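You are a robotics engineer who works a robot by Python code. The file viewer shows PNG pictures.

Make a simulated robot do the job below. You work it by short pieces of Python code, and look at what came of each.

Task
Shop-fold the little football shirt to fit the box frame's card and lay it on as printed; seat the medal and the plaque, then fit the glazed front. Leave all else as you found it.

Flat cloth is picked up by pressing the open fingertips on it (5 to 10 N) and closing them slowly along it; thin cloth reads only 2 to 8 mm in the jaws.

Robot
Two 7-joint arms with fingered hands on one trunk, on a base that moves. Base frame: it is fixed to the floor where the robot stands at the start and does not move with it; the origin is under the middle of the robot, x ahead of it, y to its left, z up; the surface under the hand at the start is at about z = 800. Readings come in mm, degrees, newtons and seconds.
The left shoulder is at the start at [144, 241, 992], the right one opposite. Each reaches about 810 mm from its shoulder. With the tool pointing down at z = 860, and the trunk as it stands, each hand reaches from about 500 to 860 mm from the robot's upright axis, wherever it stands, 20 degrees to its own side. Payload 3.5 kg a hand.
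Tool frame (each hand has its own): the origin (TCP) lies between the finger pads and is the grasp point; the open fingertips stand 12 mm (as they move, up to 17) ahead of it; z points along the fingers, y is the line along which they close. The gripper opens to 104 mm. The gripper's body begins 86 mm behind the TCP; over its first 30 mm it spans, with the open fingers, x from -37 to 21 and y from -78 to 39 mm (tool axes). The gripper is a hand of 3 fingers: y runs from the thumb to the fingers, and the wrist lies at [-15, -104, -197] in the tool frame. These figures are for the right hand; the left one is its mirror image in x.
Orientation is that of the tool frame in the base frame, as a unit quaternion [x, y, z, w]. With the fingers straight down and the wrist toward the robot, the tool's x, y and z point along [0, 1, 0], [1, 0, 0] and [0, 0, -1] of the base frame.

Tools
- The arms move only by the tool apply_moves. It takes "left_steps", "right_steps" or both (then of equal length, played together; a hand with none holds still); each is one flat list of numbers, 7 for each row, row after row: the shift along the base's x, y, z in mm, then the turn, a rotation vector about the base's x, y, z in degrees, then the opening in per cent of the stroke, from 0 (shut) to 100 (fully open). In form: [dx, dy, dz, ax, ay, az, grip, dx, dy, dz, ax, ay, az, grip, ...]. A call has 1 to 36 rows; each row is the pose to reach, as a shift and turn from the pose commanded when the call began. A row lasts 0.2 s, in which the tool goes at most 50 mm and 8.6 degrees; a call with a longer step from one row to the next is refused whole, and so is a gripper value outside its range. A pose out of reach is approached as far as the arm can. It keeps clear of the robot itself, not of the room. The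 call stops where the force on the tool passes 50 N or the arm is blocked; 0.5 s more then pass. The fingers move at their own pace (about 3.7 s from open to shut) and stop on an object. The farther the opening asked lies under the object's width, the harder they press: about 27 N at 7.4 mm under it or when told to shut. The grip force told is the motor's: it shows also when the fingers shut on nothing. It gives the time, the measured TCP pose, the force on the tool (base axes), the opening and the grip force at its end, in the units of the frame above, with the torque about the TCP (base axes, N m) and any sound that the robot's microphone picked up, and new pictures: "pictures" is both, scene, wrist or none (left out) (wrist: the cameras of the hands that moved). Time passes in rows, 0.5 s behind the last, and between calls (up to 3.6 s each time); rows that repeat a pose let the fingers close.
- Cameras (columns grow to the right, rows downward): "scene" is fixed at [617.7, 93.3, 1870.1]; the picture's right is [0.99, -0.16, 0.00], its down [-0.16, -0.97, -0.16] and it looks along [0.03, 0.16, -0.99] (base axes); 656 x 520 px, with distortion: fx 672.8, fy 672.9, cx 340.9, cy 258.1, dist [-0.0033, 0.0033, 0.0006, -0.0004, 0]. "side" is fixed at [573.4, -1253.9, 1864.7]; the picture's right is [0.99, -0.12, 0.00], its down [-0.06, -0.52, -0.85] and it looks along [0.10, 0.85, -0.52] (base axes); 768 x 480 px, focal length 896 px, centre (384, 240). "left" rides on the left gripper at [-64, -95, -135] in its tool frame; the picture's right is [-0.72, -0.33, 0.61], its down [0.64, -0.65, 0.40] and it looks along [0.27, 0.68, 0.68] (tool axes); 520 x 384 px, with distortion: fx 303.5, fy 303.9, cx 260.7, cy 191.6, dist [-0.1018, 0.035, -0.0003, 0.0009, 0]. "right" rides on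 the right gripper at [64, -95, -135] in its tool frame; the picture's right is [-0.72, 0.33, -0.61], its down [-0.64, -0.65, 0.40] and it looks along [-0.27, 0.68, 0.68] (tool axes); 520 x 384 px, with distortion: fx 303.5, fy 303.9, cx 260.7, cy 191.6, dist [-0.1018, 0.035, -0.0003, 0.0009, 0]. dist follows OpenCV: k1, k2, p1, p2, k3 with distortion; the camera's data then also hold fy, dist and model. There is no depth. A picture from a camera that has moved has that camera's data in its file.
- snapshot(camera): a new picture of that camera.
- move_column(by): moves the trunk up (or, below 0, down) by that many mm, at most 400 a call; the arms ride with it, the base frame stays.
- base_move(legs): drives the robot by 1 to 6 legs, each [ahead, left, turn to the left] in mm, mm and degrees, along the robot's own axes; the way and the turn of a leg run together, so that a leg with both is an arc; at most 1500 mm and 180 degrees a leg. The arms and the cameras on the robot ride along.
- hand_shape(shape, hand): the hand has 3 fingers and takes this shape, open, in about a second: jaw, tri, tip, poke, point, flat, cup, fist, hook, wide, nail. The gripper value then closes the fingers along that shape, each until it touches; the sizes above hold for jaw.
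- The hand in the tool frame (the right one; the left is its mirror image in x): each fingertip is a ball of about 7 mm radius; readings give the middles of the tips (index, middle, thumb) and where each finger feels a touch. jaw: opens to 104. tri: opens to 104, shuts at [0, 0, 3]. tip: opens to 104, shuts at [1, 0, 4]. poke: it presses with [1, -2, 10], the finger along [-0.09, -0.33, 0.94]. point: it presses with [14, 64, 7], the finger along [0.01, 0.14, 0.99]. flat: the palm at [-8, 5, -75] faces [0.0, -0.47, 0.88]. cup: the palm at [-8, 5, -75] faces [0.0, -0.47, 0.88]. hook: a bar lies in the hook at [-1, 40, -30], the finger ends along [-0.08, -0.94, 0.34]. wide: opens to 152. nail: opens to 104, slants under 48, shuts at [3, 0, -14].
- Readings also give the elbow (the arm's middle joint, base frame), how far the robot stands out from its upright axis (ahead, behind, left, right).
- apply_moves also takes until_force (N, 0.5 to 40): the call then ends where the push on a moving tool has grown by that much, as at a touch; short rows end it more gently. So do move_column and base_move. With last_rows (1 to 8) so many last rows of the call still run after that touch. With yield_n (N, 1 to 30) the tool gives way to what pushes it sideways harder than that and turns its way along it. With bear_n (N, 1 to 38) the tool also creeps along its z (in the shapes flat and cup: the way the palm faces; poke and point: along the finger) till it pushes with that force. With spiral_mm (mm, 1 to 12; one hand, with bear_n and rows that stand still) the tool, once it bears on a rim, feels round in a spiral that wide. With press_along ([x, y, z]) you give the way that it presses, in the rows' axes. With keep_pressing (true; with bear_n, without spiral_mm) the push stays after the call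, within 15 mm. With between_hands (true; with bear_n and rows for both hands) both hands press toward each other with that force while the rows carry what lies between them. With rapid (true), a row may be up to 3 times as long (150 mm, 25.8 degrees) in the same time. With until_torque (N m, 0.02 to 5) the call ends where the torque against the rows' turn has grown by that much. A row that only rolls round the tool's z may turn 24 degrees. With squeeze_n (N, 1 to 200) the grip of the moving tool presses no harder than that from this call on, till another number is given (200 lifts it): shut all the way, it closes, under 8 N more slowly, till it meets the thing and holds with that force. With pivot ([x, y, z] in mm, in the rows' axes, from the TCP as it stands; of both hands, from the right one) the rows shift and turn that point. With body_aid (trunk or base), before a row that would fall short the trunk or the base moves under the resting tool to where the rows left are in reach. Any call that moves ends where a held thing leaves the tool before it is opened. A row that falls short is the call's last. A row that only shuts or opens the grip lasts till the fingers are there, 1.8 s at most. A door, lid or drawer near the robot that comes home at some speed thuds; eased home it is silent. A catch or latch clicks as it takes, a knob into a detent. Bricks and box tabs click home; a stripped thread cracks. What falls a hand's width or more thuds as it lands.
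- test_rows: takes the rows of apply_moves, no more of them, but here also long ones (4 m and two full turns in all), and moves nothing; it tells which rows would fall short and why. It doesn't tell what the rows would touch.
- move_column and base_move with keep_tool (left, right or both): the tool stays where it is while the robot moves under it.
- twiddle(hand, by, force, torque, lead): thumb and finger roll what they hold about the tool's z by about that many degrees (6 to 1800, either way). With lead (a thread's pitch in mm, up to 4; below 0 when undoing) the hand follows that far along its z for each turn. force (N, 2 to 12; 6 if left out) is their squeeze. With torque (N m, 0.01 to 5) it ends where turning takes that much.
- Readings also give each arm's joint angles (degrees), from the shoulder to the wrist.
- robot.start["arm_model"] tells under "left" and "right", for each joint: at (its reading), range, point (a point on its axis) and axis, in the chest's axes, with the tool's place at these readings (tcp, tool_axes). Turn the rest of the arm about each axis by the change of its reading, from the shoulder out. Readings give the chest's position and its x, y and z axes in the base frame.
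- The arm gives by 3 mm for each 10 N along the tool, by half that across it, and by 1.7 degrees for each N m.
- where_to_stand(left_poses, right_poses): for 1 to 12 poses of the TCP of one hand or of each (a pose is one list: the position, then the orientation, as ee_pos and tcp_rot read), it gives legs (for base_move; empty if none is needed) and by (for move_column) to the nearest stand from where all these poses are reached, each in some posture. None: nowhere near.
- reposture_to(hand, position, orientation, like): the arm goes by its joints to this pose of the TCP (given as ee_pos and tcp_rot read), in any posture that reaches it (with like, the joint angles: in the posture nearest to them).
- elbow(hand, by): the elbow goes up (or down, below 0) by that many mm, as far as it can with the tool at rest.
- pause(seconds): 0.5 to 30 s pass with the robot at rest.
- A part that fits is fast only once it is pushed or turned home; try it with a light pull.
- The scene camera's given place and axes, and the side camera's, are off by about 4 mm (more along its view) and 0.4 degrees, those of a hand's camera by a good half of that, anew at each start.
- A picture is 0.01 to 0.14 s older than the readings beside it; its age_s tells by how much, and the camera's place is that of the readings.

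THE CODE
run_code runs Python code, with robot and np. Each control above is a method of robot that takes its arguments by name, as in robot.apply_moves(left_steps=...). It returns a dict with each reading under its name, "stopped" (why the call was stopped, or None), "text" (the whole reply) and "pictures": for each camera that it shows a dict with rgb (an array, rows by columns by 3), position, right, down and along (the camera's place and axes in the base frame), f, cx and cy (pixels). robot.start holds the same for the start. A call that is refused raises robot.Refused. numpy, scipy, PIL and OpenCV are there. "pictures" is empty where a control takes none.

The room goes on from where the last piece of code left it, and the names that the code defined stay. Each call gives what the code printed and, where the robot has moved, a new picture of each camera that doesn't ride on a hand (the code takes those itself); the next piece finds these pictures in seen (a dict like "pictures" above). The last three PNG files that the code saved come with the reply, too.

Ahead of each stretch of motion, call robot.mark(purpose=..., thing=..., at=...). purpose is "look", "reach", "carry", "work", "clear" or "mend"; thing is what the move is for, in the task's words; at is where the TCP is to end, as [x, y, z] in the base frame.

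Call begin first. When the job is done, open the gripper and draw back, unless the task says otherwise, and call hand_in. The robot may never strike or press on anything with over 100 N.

Request:
begin()

```text
The code runs in /workdir/runs/start0.
time_s: 0.0
left_ee_pos: [354.4, 404.4, 987.3]
left_tcp_rot: [0.706, 0.708, -0.002, -0.001]
left_force: [0.0, 0.0, 0.0]
left_wrist_torque: [0.0, 0.0, 0.0]
left_gripper_width: 103.6
left_grasp_force: 0.1
left_shape: jaw
left_fingertips: [[-5.7, 57.6, 3.3], [10.4, 58.9, 3.7], [-0.3, -59.3, 2.4]]
left_joint angles: [-51.4, 75.2, 126.5, 133.2, 106.3, -100.1, 31.5]
left_elbow: [87.0, 538.0, 991.0]
right_ee_pos: [495.9, -1.1, 1030.3]
right_tcp_rot: [0.707, 0.707, -0.001, -0.001]
right_force: [0.0, 0.0, 0.0]
right_wrist_torque: [0.0, 0.0, 0.0]
right_gripper_width: 103.6
right_grasp_force: 0.2
right_shape: jaw
right_fingertips: [[6.0, 58.0, 3.3], [-11.7, 59.5, 4.1], [-0.7, -59.5, 1.9]]
right_joint angles: [148.4, 15.1, -83.8, 102.4, 92.4, -96.1, 87.5]
right_elbow: [378.0, -291.0, 1179.1]
trunk travel left (down, up): [-93.0, 661.0]
robot x, y, heading: [-2.0, 1.3, 0.1]
stands out: [570.0, 240.0, 610.0, 340.0]
chest position: [125.4, -0.0, 999.2]
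chest axes: [[0.9374, 0.0, -0.3483], [0.0, 1.0, 0.0], [0.3483, 0.0, 0.9374]]
at 0 s; pictures: scene, side
```

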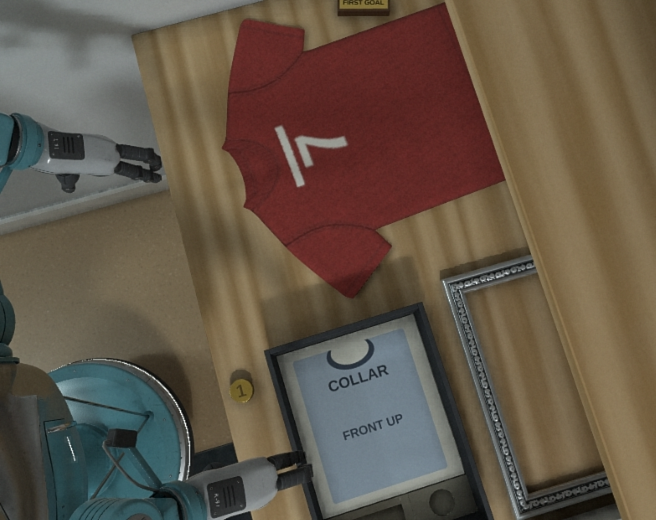

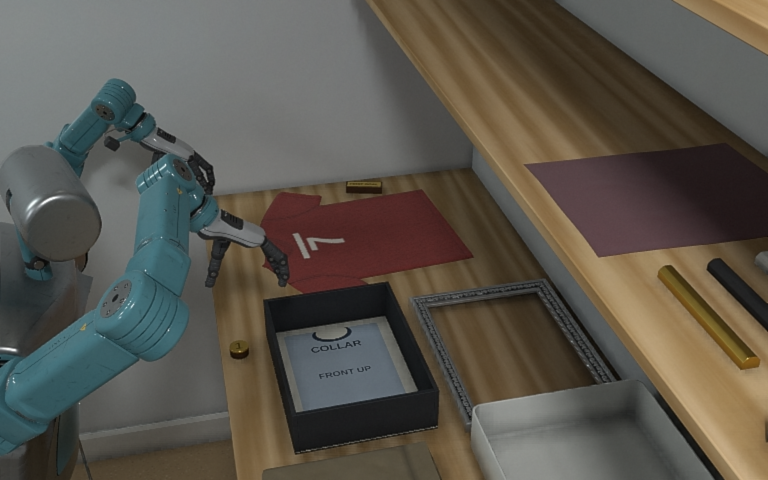

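```python
import numpy as np, cv2
from PIL import Image
print(robot.start.keys())
for k,v in robot.start.items():
    if k not in ('pictures','text'): print(k, v)
P=robot.start['pictures']
for k,v in P.items():
    print(k,{a:b for a,b in v.items() if a!='rgb'})
def save(img,name,s=1,box=None):
    im=Image.fromarray(img)
    if box: im=im.crop(box)
    if s!=1: im=im.resize((int(im.width*s),int(im.height*s)),Image.BICUBIC)
    im.save(name)
save(P['scene']['rgb'],'scene.png',2)
save(P['side']['rgb'],'side.png',2)
```

```text
dict_keys(['stopped', 'text', 'time_s', 'left_ee_pos', 'left_tcp_rot', 'left_force', 'left_wrist_torque', 'left_gripper_width', 'left_grasp_force', 'left_shape', 'left_fingertips', 'left_joint angles', 'left_elbow', 'right_ee_pos', 'right_tcp_rot', 'right_force', 'right_wrist_torque', 'right_gripper_width', 'right_grasp_force', 'right_shape', 'right_fingertips', 'right_joint angles', 'right_elbow', 'trunk travel left (down, up)', 'robot x, y, heading', 'stands out', 'chest position', 'chest axes', 'pictures', 'arm_model'])
stopped None
time_s 0.0
left_ee_pos [354.4, 404.4, 987.3]
left_tcp_rot [0.706, 0.708, -0.002, -0.001]
left_force [0.0, 0.0, 0.0]
left_wrist_torque [0.0, 0.0, 0.0]
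left_gripper_width 103.6
left_grasp_force 0.1
left_shape jaw
left_fingertips [[-5.7, 57.6, 3.3], [10.4, 58.9, 3.7], [-0.3, -59.3, 2.4]]
left_joint angles [-51.4, 75.2, 126.5, 133.2, 106.3, -100.1, 31.5]
left_elbow [87.0, 538.0, 991.0]
right_ee_pos [495.9, -1.1, 1030.3]
right_tcp_rot [0.707, 0.707, -0.001, -0.001]
right_force [0.0, 0.0, 0.0]
right_wrist_torque [0.0, 0.0, 0.0]
right_gripper_width 103.6
right_grasp_force 0.2
right_shape jaw
right_fingertips [[6.0, 58.0, 3.3], [-11.7, 59.5, 4.1], [-0.7, -59.5, 1.9]]
right_joint angles [148.4, 15.1, -83.8, 102.4, 92.4, -96.1, 87.5]
right_elbow [378.0, -291.0, 1179.1]
trunk travel left (down, up) [-93.0, 661.0]
robot x, y, heading [-2.0, 1.3, 0.1]
stands out [570.0, 240.0, 610.0, 340.0]
chest position [125.4, -0.0, 999.2]
chest axes [[0.9374, 0.0, -0.3483], [0.0, 1.0, 0.0], [0.3483, 0.0, 0.9374]]
arm_model {'left': {'at': [-51.35, 75.19, 126.53, 133.21, 106.34, -100.1, 31.45], 'range': [[-66.0, 170.0], [-23.0, 147.0], [-147.0, 147.0], [2.0, 144.0], [-164.0, 164.0], [-115.0, 115.0], [-172.0, 172.0]], 'point': [[20.0, 173.5, 0.0], [20.0, 240.5, 0.0], [1.9, 328.0, -14.4], [-33.5, 538.0, -20.9], [-5.6, 516.7, 65.9], [52.7, 419.7, 217.7], [98.9, 419.6, 187.9]], 'axis': [[0.0, -1.0, 0.0], [0.6245, 0.0, -0.781], [0.1996, -0.9668, 0.1596], [0.9513, 0.1522, -0.2681], [-0.3079, 0.5122, -0.8018], [-0.2824, -0.8539, -0.4371], [-0.8405, 0.0006, 0.5419]], 'slides': [False, False, False, False, False, False, False], 'tcp': [218.8, 404.4, 68.6], 'tool_axes': [[-0.0004, 1.0, -0.0017], [0.9386, 0.001, 0.3451], [0.3451, -0.0014, -0.9386]]}, 'right': {'at': [148.4, 15.06, -83.83, 102.37, 92.41, -96.11, 87.5], 'range': [[-66.0, 170.0], [-23.0, 147.0], [-147.0, 147.0], [2.0, 144.0], [-164.0, 164.0], [-115.0, 115.0], [-172.0, 172.0]], 'point': [[20.0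, -173.5, 0.0], [20.0, -240.5, 0.0], [65.8, -264.0, 74.4], [173.9, -291.3, 256.0], [182.5, -204.2, 289.1], [170.1, -16.1, 306.9], [216.4, -16.1, 277.2]], 'axis': [[0.0, -1.0, 0.0], [0.8517, 0.0, -0.524], [0.506, -0.2597, 0.8225], [-0.8614, -0.1038, 0.4972], [-0.0656, 0.9934, 0.0937], [0.5394, -0.0436, 0.8409], [0.8417, -0.0006, -0.5399]], 'slides': [False, False, False, False, False, False, False], 'tcp': [336.5, -1.1, 158.2], 'tool_axes': [[0.0005, 1.0, -0.0003], [0.9378, -0.0004, 0.3473], [0.3473, -0.0004, -0.9378]]}}
scene {'position': array([ 617.7,   93.3, 1870.1]), 'right': array([ 0.987 , -0.1606,  0.    ]), 'down': array([-0.1586, -0.9744, -0.1593]), 'along': array([ 0.0256,  0.1573, -0.9872]), 'f': 672.8, 'cx': 340.9, 'cy': 258.1, 'fy': 672.9, 'dist': array([-0.0033,  0.0033,  0.0006, -0.0004,  0.    ]), 'model': 'radial', 'age_s': 0.042}
right {'position': array([ 402.2,   64.1, 1165.1]), 'right': array([ 0.3247, -0.719 ,  0.6144]), 'down': array([-0.6536, -0.6401, -0.4037]), 'along': array([ 0.6836, -0.2705, -0.6779]), 'f': 303.5, 'cx': 260.7, 'cy': 191.6, 'fy': 303.9, 'dist': array([-0.1018,  0.035 , -0.0003,  0.0009,  0.    ]), 'model': 'radial', 'age_s': 0.026}
left {'position': array([ 260.2,  340.4, 1123.7]), 'right': array([-0.3277, -0.7204, -0.6113]), 'down': array([-0.6533,  0.6401, -0.4041]), 'along': array([ 0.6824,  0.2669, -0.6804]), 'f': 303.5, 'cx': 260.7, 'cy': 191.6, 'fy': 303.9, 'dist': array([-0.1018,  0.035 , -0.0003,  0.0009,  0.    ]), 'model': 'radial', 'age_s': 0.027}
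side {'position': array([  573.4, -1253.9,  1864.7]), 'right': array([ 0.9929, -0.119 ,  0.    ]), 'down': array([-0.0622, -0.5193, -0.8523]), 'along': array([ 0.1014,  0.8463, -0.523 ]), 'f': 895.7, 'cx': 384.0, 'cy': 240.0, 'age_s': 0.037}
at 0 s; pictures: scene.png, side.png
```

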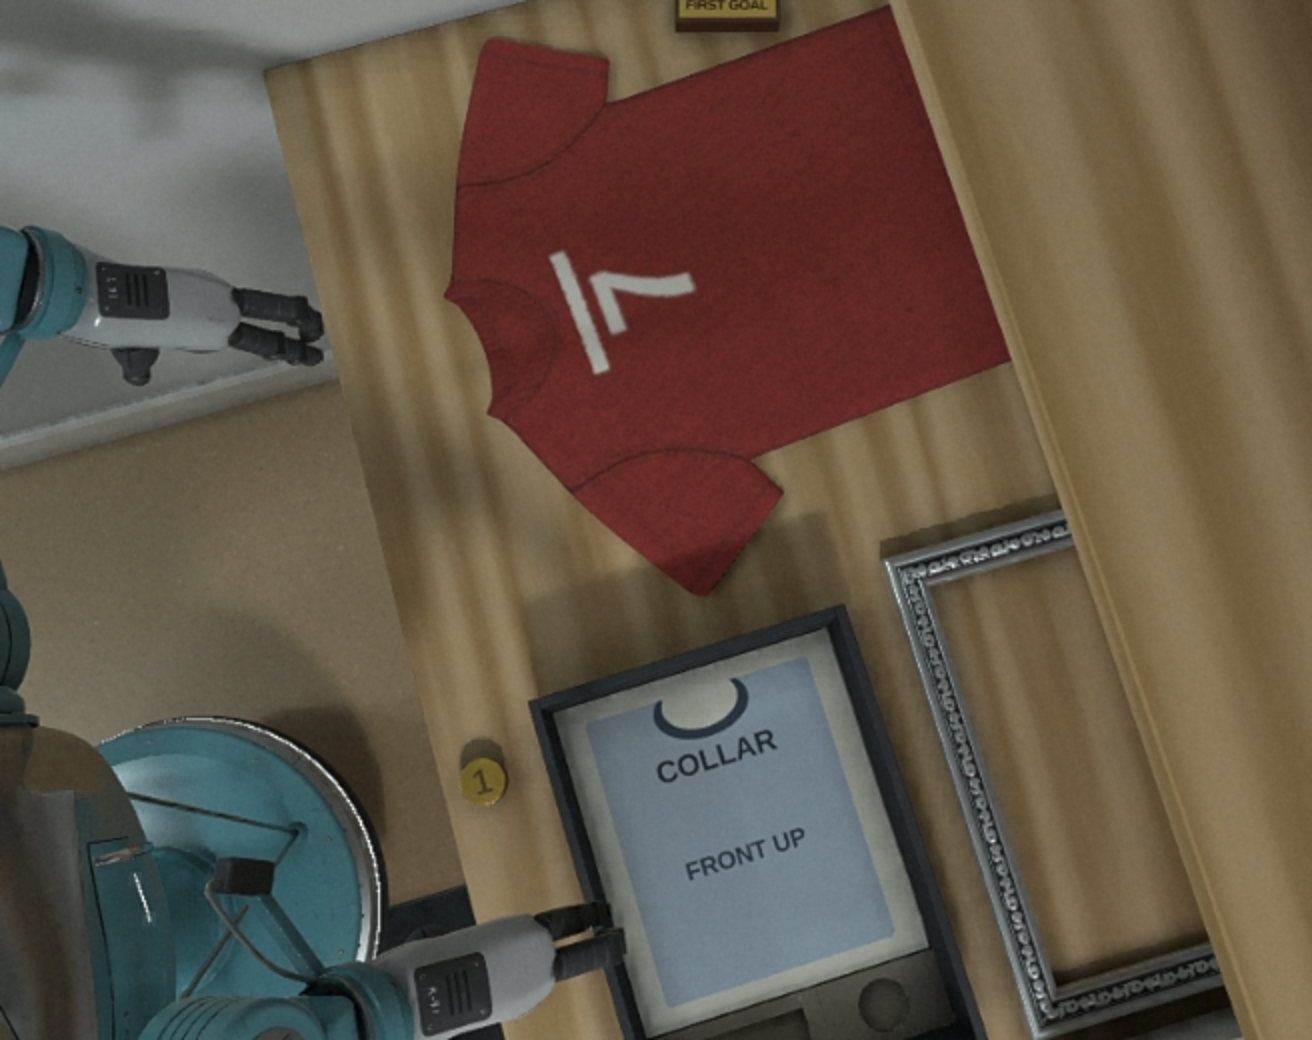

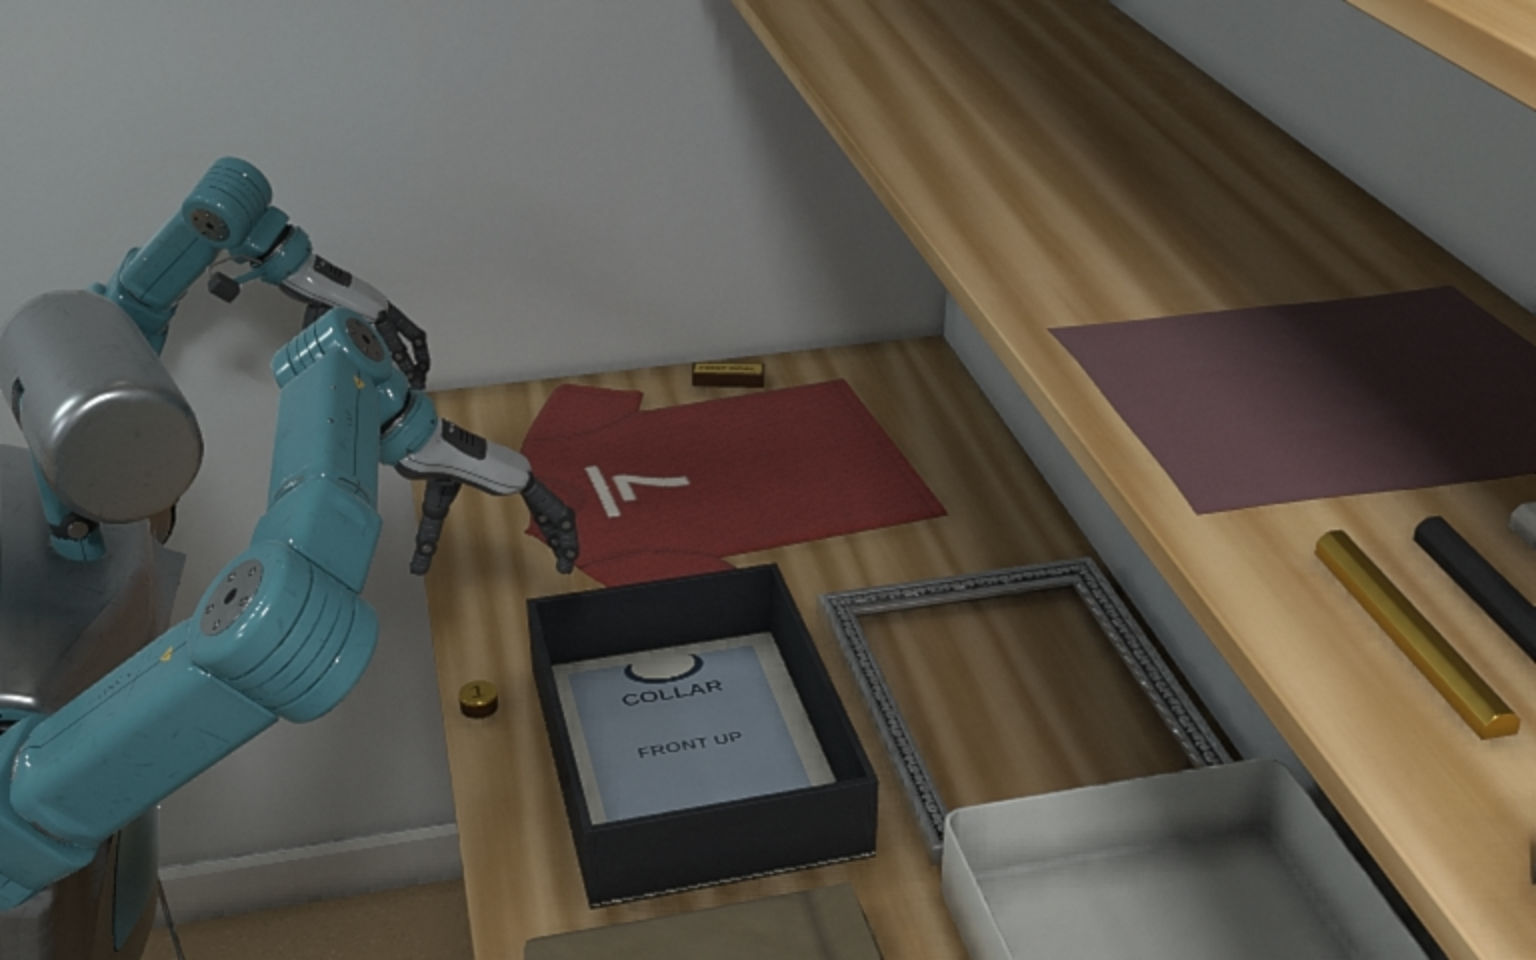

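```python
save(P['left']['rgb'],'left.png',2)
save(P['right']['rgb'],'right.png',2)
print(robot.start['text'])
```

```text
time_s: 0.0
left_ee_pos: [354.4, 404.4, 987.3]
left_tcp_rot: [0.706, 0.708, -0.002, -0.001]
left_force: [0.0, 0.0, 0.0]
left_wrist_torque: [0.0, 0.0, 0.0]
left_gripper_width: 103.6
left_grasp_force: 0.1
left_shape: jaw
left_fingertips: [[-5.7, 57.6, 3.3], [10.4, 58.9, 3.7], [-0.3, -59.3, 2.4]]
left_joint angles: [-51.4, 75.2, 126.5, 133.2, 106.3, -100.1, 31.5]
left_elbow: [87.0, 538.0, 991.0]
right_ee_pos: [495.9, -1.1, 1030.3]
right_tcp_rot: [0.707, 0.707, -0.001, -0.001]
right_force: [0.0, 0.0, 0.0]
right_wrist_torque: [0.0, 0.0, 0.0]
right_gripper_width: 103.6
right_grasp_force: 0.2
right_shape: jaw
right_fingertips: [[6.0, 58.0, 3.3], [-11.7, 59.5, 4.1], [-0.7, -59.5, 1.9]]
right_joint angles: [148.4, 15.1, -83.8, 102.4, 92.4, -96.1, 87.5]
right_elbow: [378.0, -291.0, 1179.1]
trunk travel left (down, up): [-93.0, 661.0]
robot x, y, heading: [-2.0, 1.3, 0.1]
stands out: [570.0, 240.0, 610.0, 340.0]
chest position: [125.4, -0.0, 999.2]
chest axes: [[0.9374, 0.0, -0.3483], [0.0, 1.0, 0.0], [0.3483, 0.0, 0.9374]]
at 0 s; pictures: left.png, right.png
```

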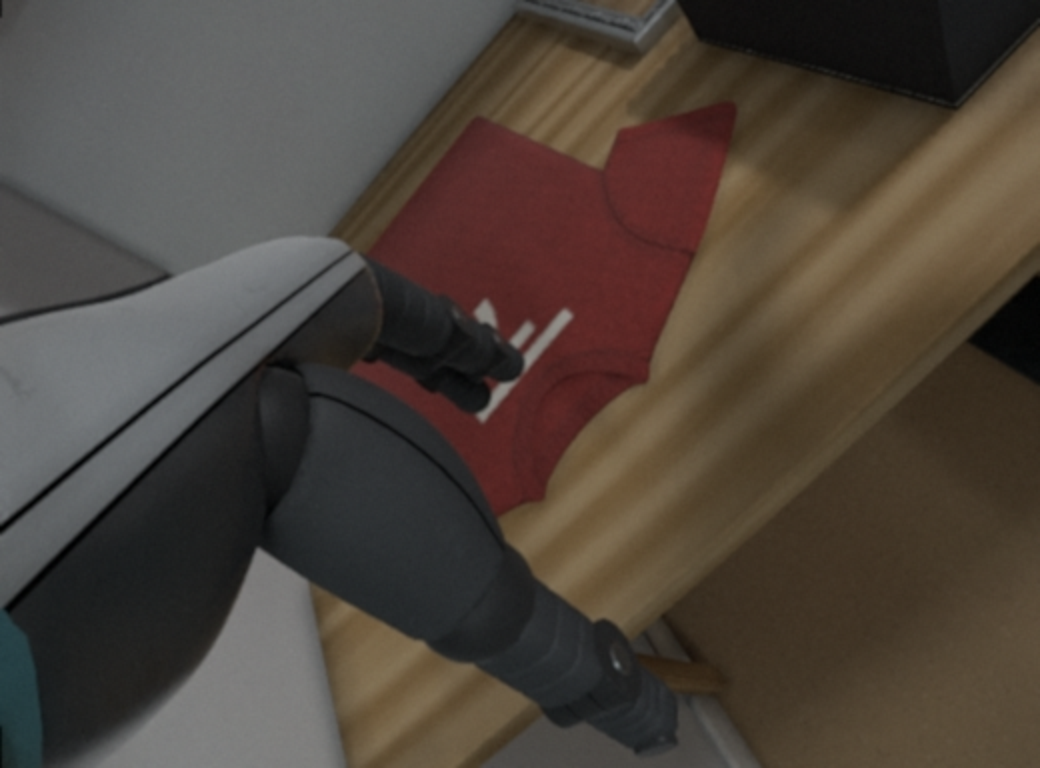

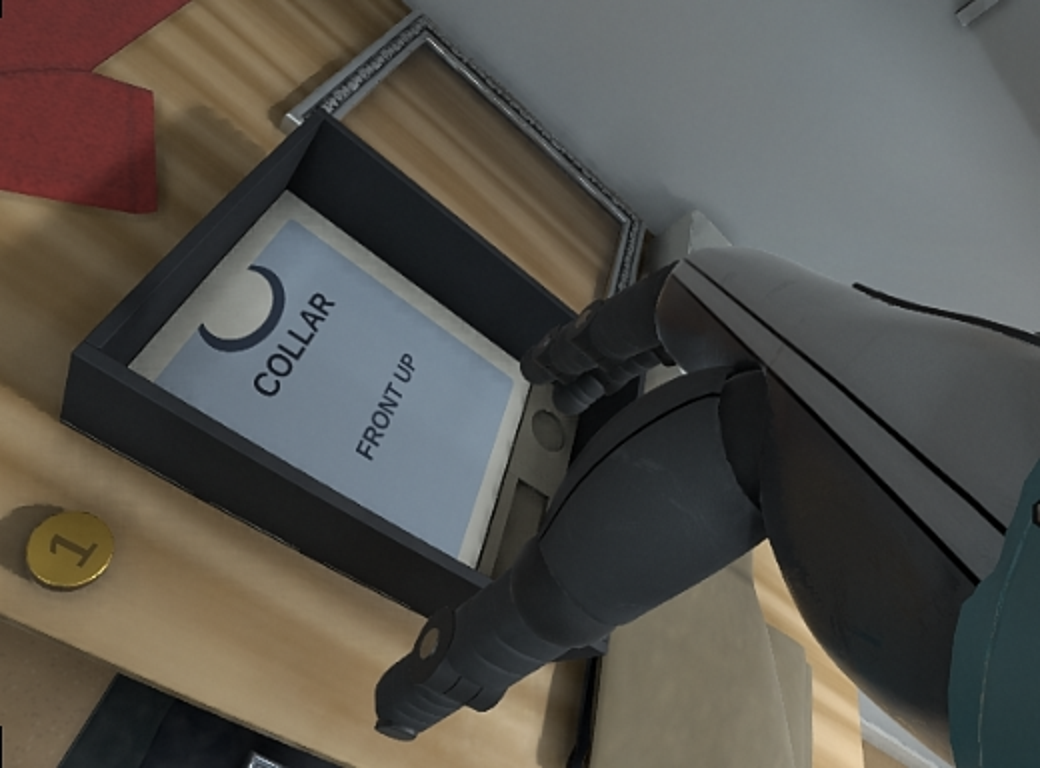

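```python
from scipy.spatial.transform import Rotation as Rot
def Kd(c):
    K=np.array([[c['f'],0,c['cx']],[0,c.get('fy',c['f']),c['cy']],[0,0,1.]])
    d=np.array(c.get('dist',np.zeros(5)),float)
    return K,d
def Rm(c):
    R=np.array([c['right'],c['down'],c['along']],float)
    u,s,vt=np.linalg.svd(R); return u@vt
def ray(c,uv):
    K,d=Kd(c)
    p=cv2.undistortPoints(np.array([[uv]],float),K,d)[0,0]
    v=Rm(c).T@np.array([p[0],p[1],1.]); return np.array(c['position'],float),v/np.linalg.norm(v)
def onz(c,uv,z):
    o,v=ray(c,uv); return o+v*(z-o[2])/v[2]
def proj(c,X):
    K,d=Kd(c); X=np.array(X,float).reshape(-1,3)
    Xc=(X-np.array(c['position']))@Rm(c).T
    x=Xc[:,0]/Xc[:,2]; y=Xc[:,1]/Xc[:,2]; r2=x*x+y*y
    rad=1+d[0]*r2+d[1]*r2**2+d[4]*r2**3
    xd=x*rad+2*d[2]*x*y+d[3]*(r2+2*x*x); yd=y*rad+d[2]*(r2+2*y*y)+2*d[3]*x*y
    uv=np.stack([K[0,0]*xd+K[0,2],K[1,1]*yd+K[1,2]],1)
    uv[(Xc[:,2]<=0)|(r2>2.5)]=-1000
    return uv
def tri(*obs):
    A=np.zeros((3,3));b=np.zeros(3);L=[]
    for c,uv in obs:
        o,v=ray(c,uv); M=np.eye(3)-np.outer(v,v); A+=M;b+=M@o;L.append((o,M))
    X=np.linalg.solve(A,b)
    return X.round(1),[round(float(np.linalg.norm(M@(X-o))),1) for o,M in L]
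def ortho(c,z,x0,x1,y0,y1,s=1.5,grid=50,name=None,gain=1.0):
    xs=np.arange(x0,x1,1/s); ys=np.arange(y1,y0,-1/s)
    X,Y=np.meshgrid(xs,ys)
    uv=proj(c,np.stack([X.ravel(),Y.ravel(),np.full(X.size,z)],1))
    mx=uv[:,0].reshape(X.shape).astype(np.float32);my=uv[:,1].reshape(X.shape).astype(np.float32)
    im=cv2.remap(c['rgb'],mx,my,cv2.INTER_CUBIC)
    im=np.clip(im.astype(float)*gain,0,255).astype(np.uint8)
    im=np.ascontiguousarray(im)
    if grid:
        ov=im.copy()
        for gx in range(int(np.ceil(x0/grid))*grid,int(x1),grid):
            u=int(round((gx-x0)*s)); cv2.line(ov,(u,0),(u,im.shape[0]),(0,255,255),1)
        for gy in range(int(np.ceil(y0/grid))*grid,int(y1),grid):
            v=int(round((y1-gy)*s)); cv2.line(ov,(0,v),(im.shape[1],v),(0,255,255),1)
        im=cv2.addWeighted(im,0.75,ov,0.25,0)
        for gx in range(int(np.ceil(x0/grid))*grid,int(x1),grid):
            cv2.putText(im,str(gx),(int((gx-x0)*s)+2,12),0,0.4,(255,255,0),1)
        for gy in range(int(np.ceil(y0/grid))*grid,int(y1),grid):
            cv2.putText(im,str(gy),(2,int((y1-gy)*s)-2),0,0.4,(255,255,0),1)
    if name: Image.fromarray(im).save(name)
    return im
S=P['scene'];D=P['side'];L0=P['left'];R0=P['right']
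def h(u,v): return (u/2-0.25,v/2-0.25)
print('table far-left near corner',tri((S,h(265,72)),(D,h(412,391))))
print('7 bar ends',tri((S,h(557,254)),(D,h(592,467)),(L0,h(478,417))),tri((S,h(601,372)),(D,h(614,516)),(L0,h(568,313))))
print('7 foot',tri((S,h(693,282)),(D,h(687,481))))
print('box top corners',tri((S,h(529,702)),(D,h(528,600)),(R0,h(72,352))),tri((S,h(845,604)),(D,h(777,564)),(R0,h(325,110))))
print('card corner',tri((S,h(826,630)),(D,h(770,633)),(R0,h(288,190))))
print('medal',tri((S,h(483,781)),(D,h(478,692)),(R0,h(69,548))))
print('front corner',tri((S,h(885,560)),(D,h(822,597)),(R0,h(285,115))))
print('hem corner',tri((D,h(947,514)),(L0,h(478,116))), tri((D,h(845,379)),(S,h(893,5))))
print('sleeve',tri((S,h(705,597)),(L0,h(735,101)),(R0,h(157,211))),tri((S,h(784,491)),(L0,h(620,130)),(R0,h(153,91))))
ortho(S,800,250,1200,-350,750,1.0,name='o1.png')
ortho(D,800,250,1200,-450,750,1.0,name='o2.png')
```

```text
table far-left near corner (array([367.7, 683.3, 827.1]), [4.6, 4.6])
7 bar ends (array([579.2, 502.3, 810.7]), [6.9, 2.8, 6.2]) (array([600.1, 398. , 808.8]), [7.2, 2.4, 6.1])
7 foot (array([685.4, 451.1, 817. ]), [0.6, 0.6])
box top corners (array([512.9, 137.2, 892.2]), [3.8, 1.8, 5.1]) (array([750.7, 168.4, 889.7]), [1.9, 1.5, 1.7])
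card corner (array([742.5, 158.4, 816.2]), [4.0, 1.6, 4.3])
medal (array([463.1,  88.1, 826.1]), [5.4, 2.1, 6.8])
front corner (array([798.9, 205.1, 820.8]), [4.7, 3.7, 4.5])
hem corner (array([963.8, 364. , 805.8]), [1.4, 1.4]) (array([894.7, 665. , 817.7]), [3.5, 3.5])
sleeve (array([654.4, 201.7, 807.2]), [5.8, 3.7, 3.4]) (array([729.9, 273.6, 809.7]), [4.0, 2.9, 2.6])
at 0 s; pictures: o1.png, o2.png
```

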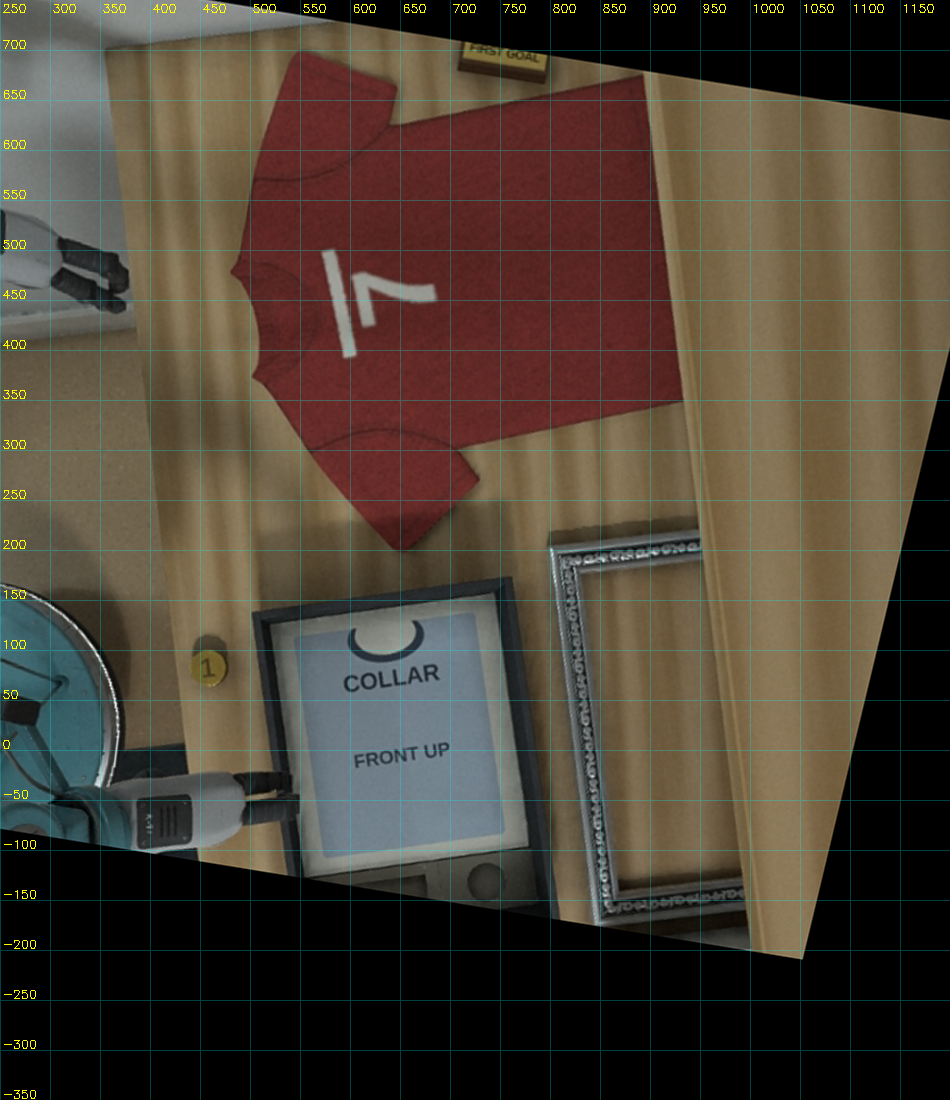

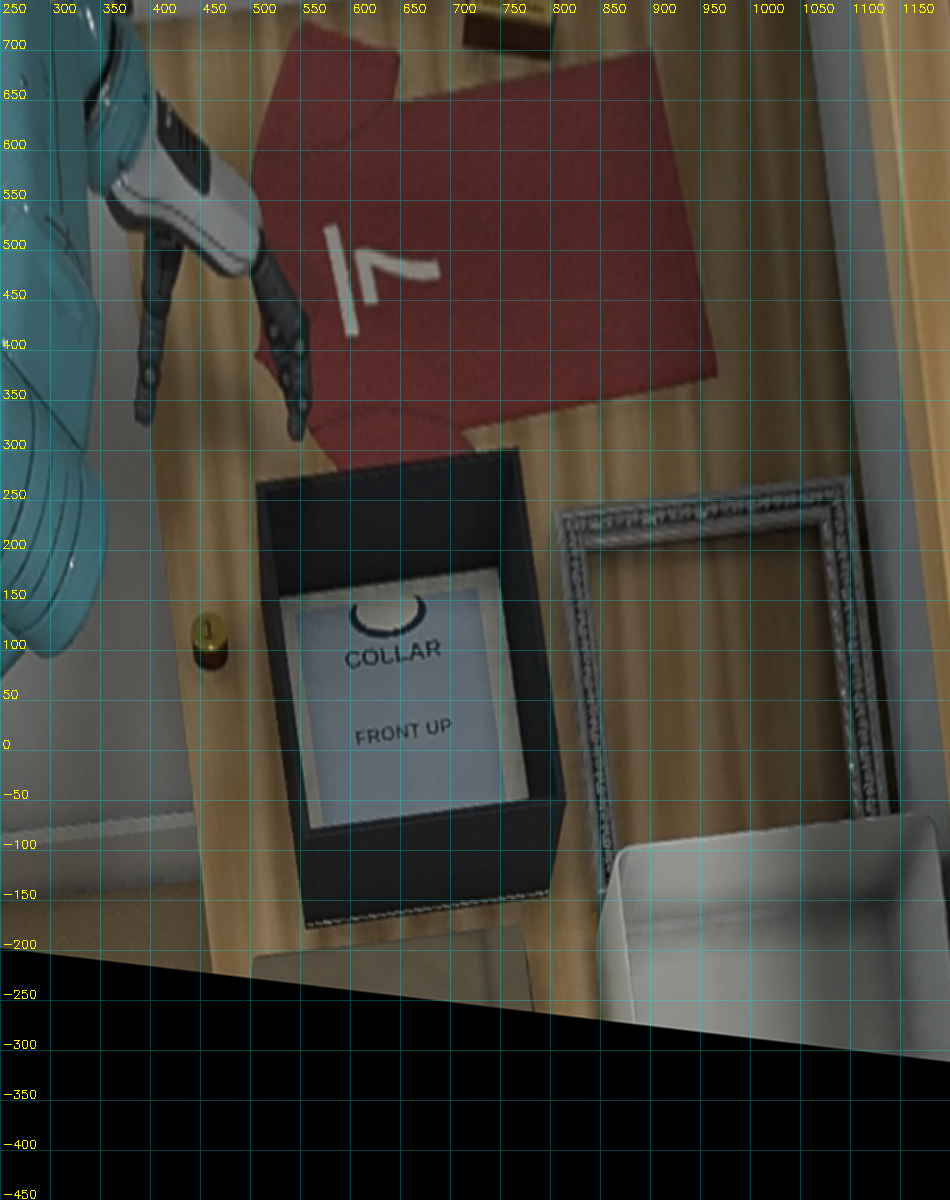

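```python
def snap(cam,n=1):
    ims=[]
    for i in range(n):
        r=robot.snapshot(camera=cam); c=r['pictures'][cam]; ims.append(c['rgb'].astype(float))
    c=dict(c); c['rgb']=np.mean(ims,0).round().astype(np.uint8); c['rgbf']=np.mean(ims,0); return c
S=snap('scene',6);D=snap('side',6);L0=snap('left',6);R0=snap('right',4)
def enh(img,box,s,g=2.0,name='e.png',gamma=1.0):
    im=Image.fromarray(img).crop(box); im=im.resize((int(im.width*s),int(im.height*s)),Image.BICUBIC)
    a=np.clip(255*((np.array(im).astype(float)*g/255).clip(0,1))**gamma,0,255).astype(np.uint8); Image.fromarray(a).save(name)
enh(S['rgb'],(200,90,380,260),6,2.0,'e1.png')
enh(L0['rgb'],(220,120,380,280),6,2.2,'e2.png')
print(robot.snapshot(camera='side')['time_s'] if 'time_s' in robot.snapshot(camera='side') else None)
```

```text
None
at 0 s; pictures: e1.png, e2.png
```

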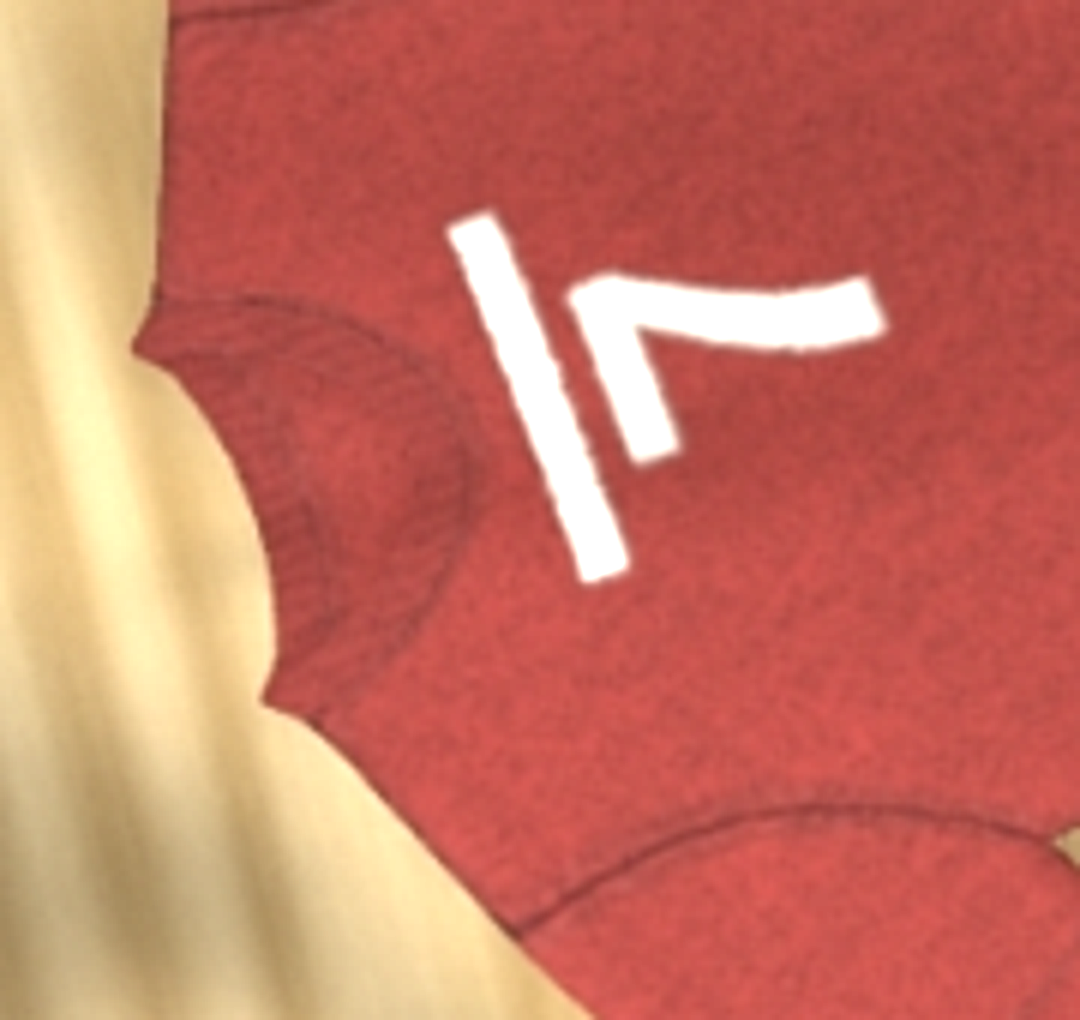

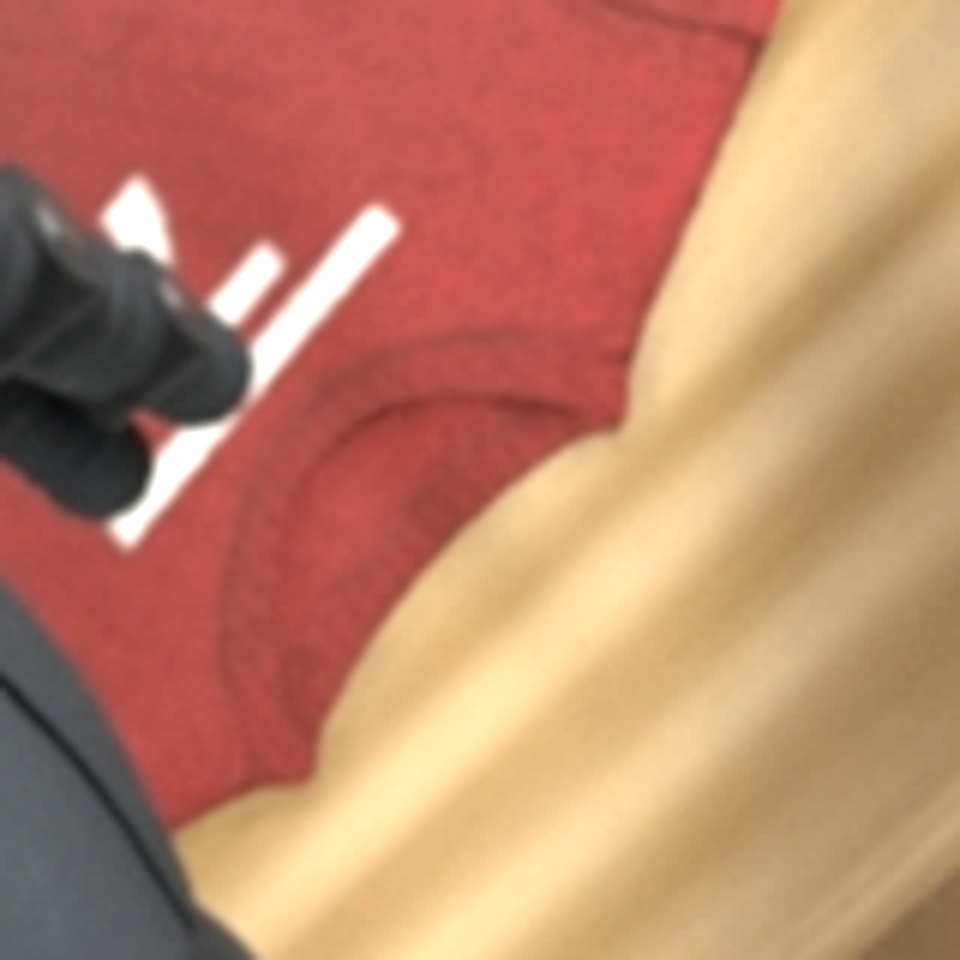

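```python
import os
print(os.cpu_count())
def plane_of_line(c,uv1,uv2):
    o,a=ray(c,uv1);_,b=ray(c,uv2);n=np.cross(a,b);n/=np.linalg.norm(n);return n,n@o
def line2(p1,p2,ys):
    out=[]
    for y in ys:
        A=np.array([p1[0],p2[0],[0,1,0]]);out.append(np.linalg.solve(A,[p1[1],p2[1],y]).round(1))
    return out
enh(S['rgb'],(400,0,656,260),4,1.6,'e1.png')
enh(D['rgb'],(340,0,768,480),2.5,1.6,'e2.png')
enh(R0['rgb'],(0,0,520,384),2.4,1.8,'e3.png',0.8)
print('shelf front edge, outer',line2(plane_of_line(S,h(888,0),h(1242,1036)),plane_of_line(D,h(730,0),h(1455,958)),[-200,100,400,700]))
print('shelf front edge, top',line2(plane_of_line(S,h(905,0),h(1255,1036)),plane_of_line(D,h(745,0),h(1500,958)),[-200,100,400,700]))
for uv in [h(265,72),h(530,0),h(455,830),h(500,1020)]: print(onz(S,uv,808).round())
for uv in [h(412,391),h(944,336),h(1100,560),h(474,955)]: print(onz(D,uv,808).round())
```

```text
2
shelf front edge, outer [array([ 823. , -200. , 1348.6]), array([ 784.6,  100. , 1352.7]), array([ 746.3,  400. , 1356.9]), array([ 707.9,  700. , 1361. ])]
shelf front edge, top [array([ 817.5, -200. , 1376.5]), array([ 782.5,  100. , 1375.3]), array([ 747.4,  400. , 1374.1]), array([ 712.4,  700. , 1372.9])]
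[358. 695. 808.]
[589. 724. 808.]
[433.  49. 808.]
[448. -95. 808.]
[369. 717. 808.]
[1047.  785.  808.]
[1105.  256.  808.]
[ 463. -226.  808.]
at 0 s; pictures: e1.png, e2.png, e3.png
```

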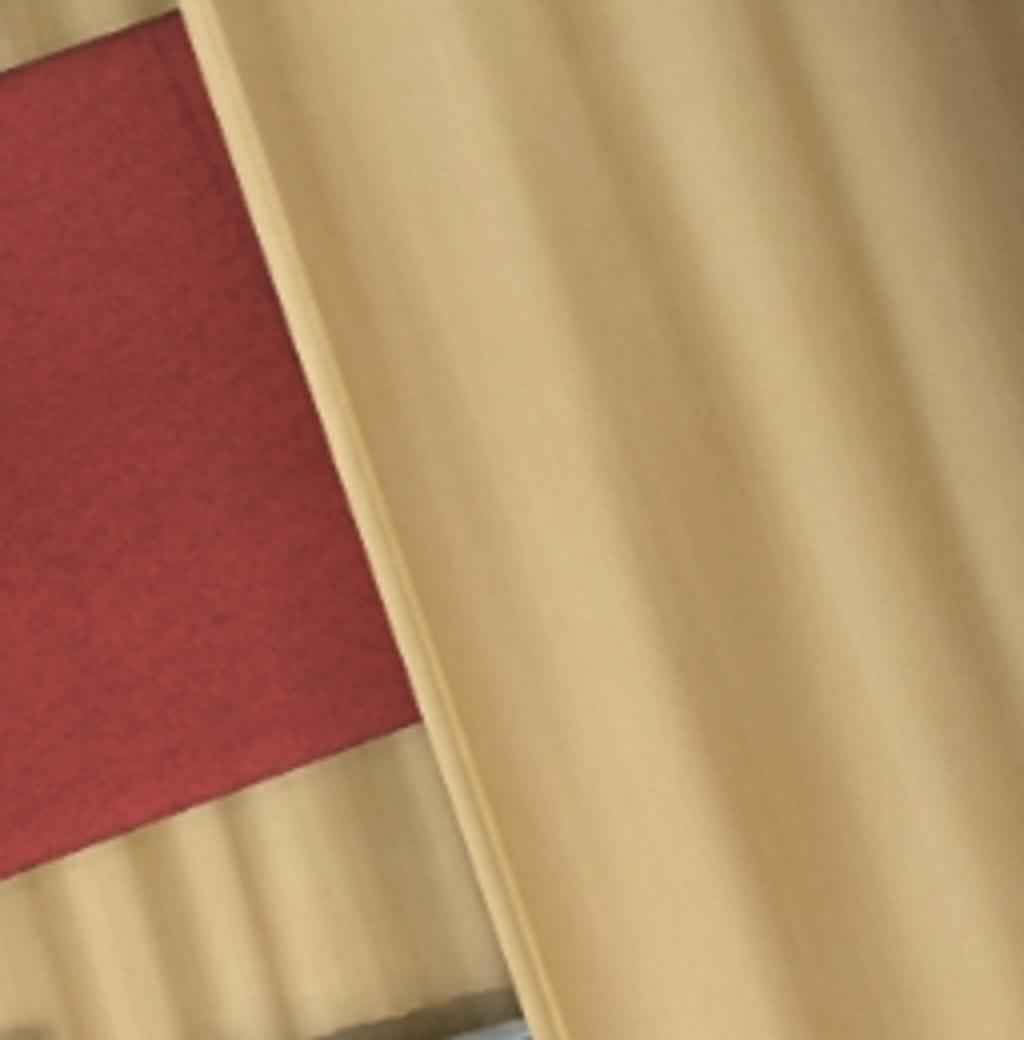

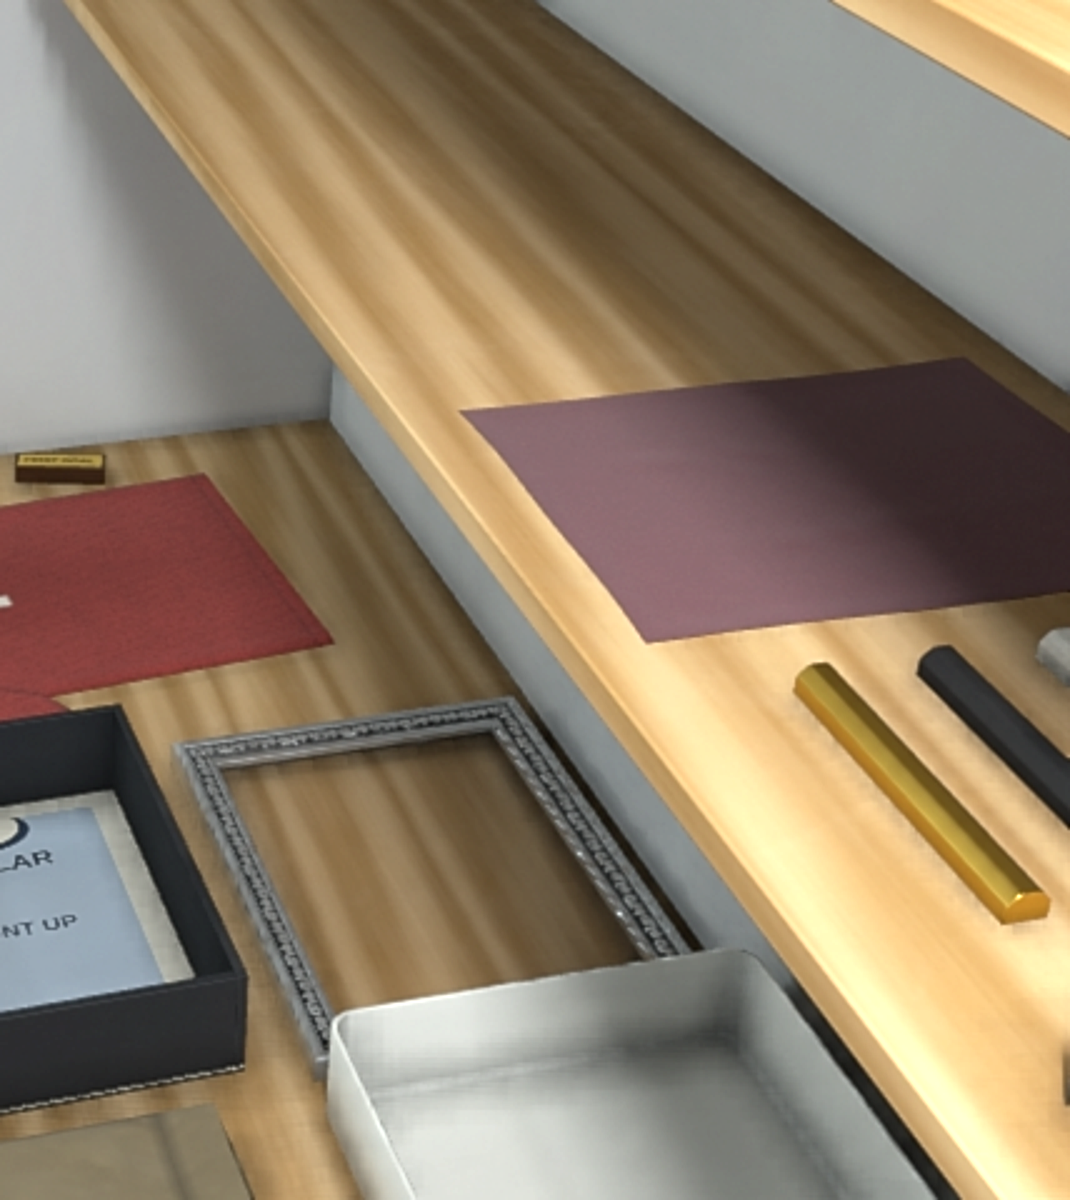

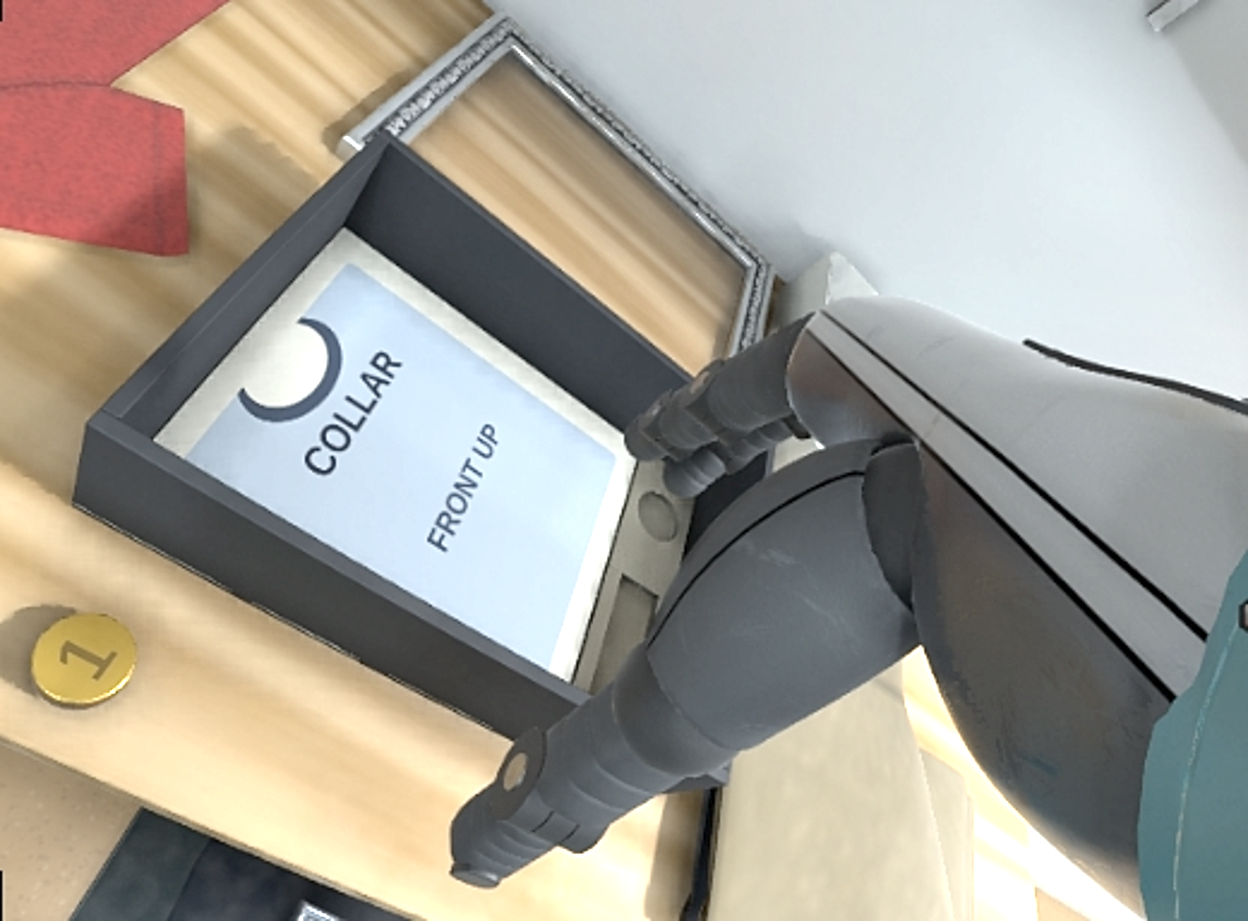

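```python
from scipy.optimize import least_squares
def patch(c,X,r=25,s=2.0):
    im=ortho(c,X[2],X[0]-r,X[0]+r,X[1]-r,X[1]+r,s,grid=0)
    return im
def feat(im):
    f=im.astype(np.float32)+4
    g=np.log(f); return cv2.GaussianBlur(g[...,1]*1.0,(0,0),2.0)
def match(cref,c,X,r=16,R=40,s=2.0):
    a=feat(patch(cref,X,r,s)); b=feat(patch(c,X,R,s))
    m=cv2.matchTemplate(b,a,cv2.TM_CCOEFF_NORMED); _,v,_,(i,j)=cv2.minMaxLoc(m)
    if 0<i<m.shape[1]-1 and 0<j<m.shape[0]-1:
        di=0.5*(m[j,i-1]-m[j,i+1])/(m[j,i-1]-2*m[j,i]+m[j,i+1]); dj=0.5*(m[j-1,i]-m[j+1,i])/(m[j-1,i]-2*m[j,i]+m[j+1,i])
    else: return None,0,None
    dx=(i+di)/s-(R-r); dy=-((j+dj)/s-(R-r))
    return proj(c,[X[0]+dx,X[1]+dy,X[2]])[0],v,(round(dx,1),round(dy,1))
F={'bar1':(h(557,254),810,'DL'),'bar2':(h(601,372),810,'DL'),'foot':(h(693,282),810,'D'),'col1':(h(445,295),810,'L'),'col2':(h(488,413),810,'L'),
'slv1':(h(705,597),810,'LR'),'slv2':(h(784,491),810,'LR'),'arm2':(h(752,459),810,'LR'),'slv3':(h(490,38),810,'D'),'slv4':(h(608,58),810,'D'),'arm1':(h(607,104),810,'D'),
'C':(h(668,771),814,'DR'),'AR':(h(762,742),814,'DR'),'FR':(h(700,868),814,'DR'),'UP':(h(792,838),814,'DR'),'ring1':(h(662,712),814,'DR'),'ring2':(h(738,690),814,'DR'),'medal':(h(483,781),824,'DR')}
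cams={'S':S,'D':D,'L':L0,'R':R0}
OB={}
for k,(uv,z,cs) in F.items():
    X=onz(S,uv,z); OB[k]={'S':np.array(uv)}
    for n in cs:
        p,v,d=match(S,cams[n],X,r=14 if k!='medal' else 11)
        print(k,n,round(v,2),d)
        if v>0.75: OB[k][n]=p
```

```text
bar1 D 1.0 (np.float32(1.5), np.float32(11.6))
bar1 L 0.89 (np.float32(-2.7), np.float32(13.0))
bar2 D 1.0 (np.float32(1.9), np.float32(8.4))
bar2 L 0.99 (np.float32(-0.3), np.float32(12.2))
foot D 0.99 (np.float32(3.0), np.float32(10.1))
col1 L 0.99 (np.float32(-1.4), np.float32(13.2))
col2 L 0.99 (np.float32(-2.6), np.float32(13.5))
slv1 L 0.99 (np.float32(-3.1), np.float32(11.9))
slv1 R 0.99 (np.float32(2.0), np.float32(7.6))
slv2 L 0.98 (np.float32(-1.8), np.float32(8.1))
slv2 R 0.98 (np.float32(2.3), np.float32(6.4))
arm2 L 0.98 (np.float32(-5.3), np.float32(12.0))
arm2 R 0.98 (np.float32(2.4), np.float32(5.6))
slv3 D 0.98 (np.float32(3.6), np.float32(14.7))
slv4 D 0.99 (np.float32(2.7), np.float32(17.0))
arm1 D 0.97 (np.float32(2.2), np.float32(9.9))
C D 0.97 (np.float32(0.8), np.float32(6.2))
C R 0.98 (np.float32(3.6), np.float32(10.8))
AR D 0.96 (np.float32(1.5), np.float32(5.9))
AR R 0.99 (np.float32(2.7), np.float32(10.1))
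FR D 0.96 (np.float32(0.8), np.float32(5.2))
FR R 0.98 (np.float32(2.8), np.float32(11.8))
UP D 0.97 (np.float32(1.4), np.float32(5.5))
UP R 0.98 (np.float32(1.9), np.float32(11.2))
ring1 D 0.99 (np.float32(0.9), np.float32(6.3))
ring1 R 1.0 (np.float32(4.0), np.float32(10.3))
ring2 D 0.98 (np.float32(1.7), np.float32(6.4))
ring2 R 0.99 (np.float32(3.0), np.float32(9.7))
medal D 0.96 (np.float32(-0.0), np.float32(6.9))
medal R 0.85 (np.float32(6.0), np.float32(11.5))
at 0 s; pictures: none, as the robot has not moved
```

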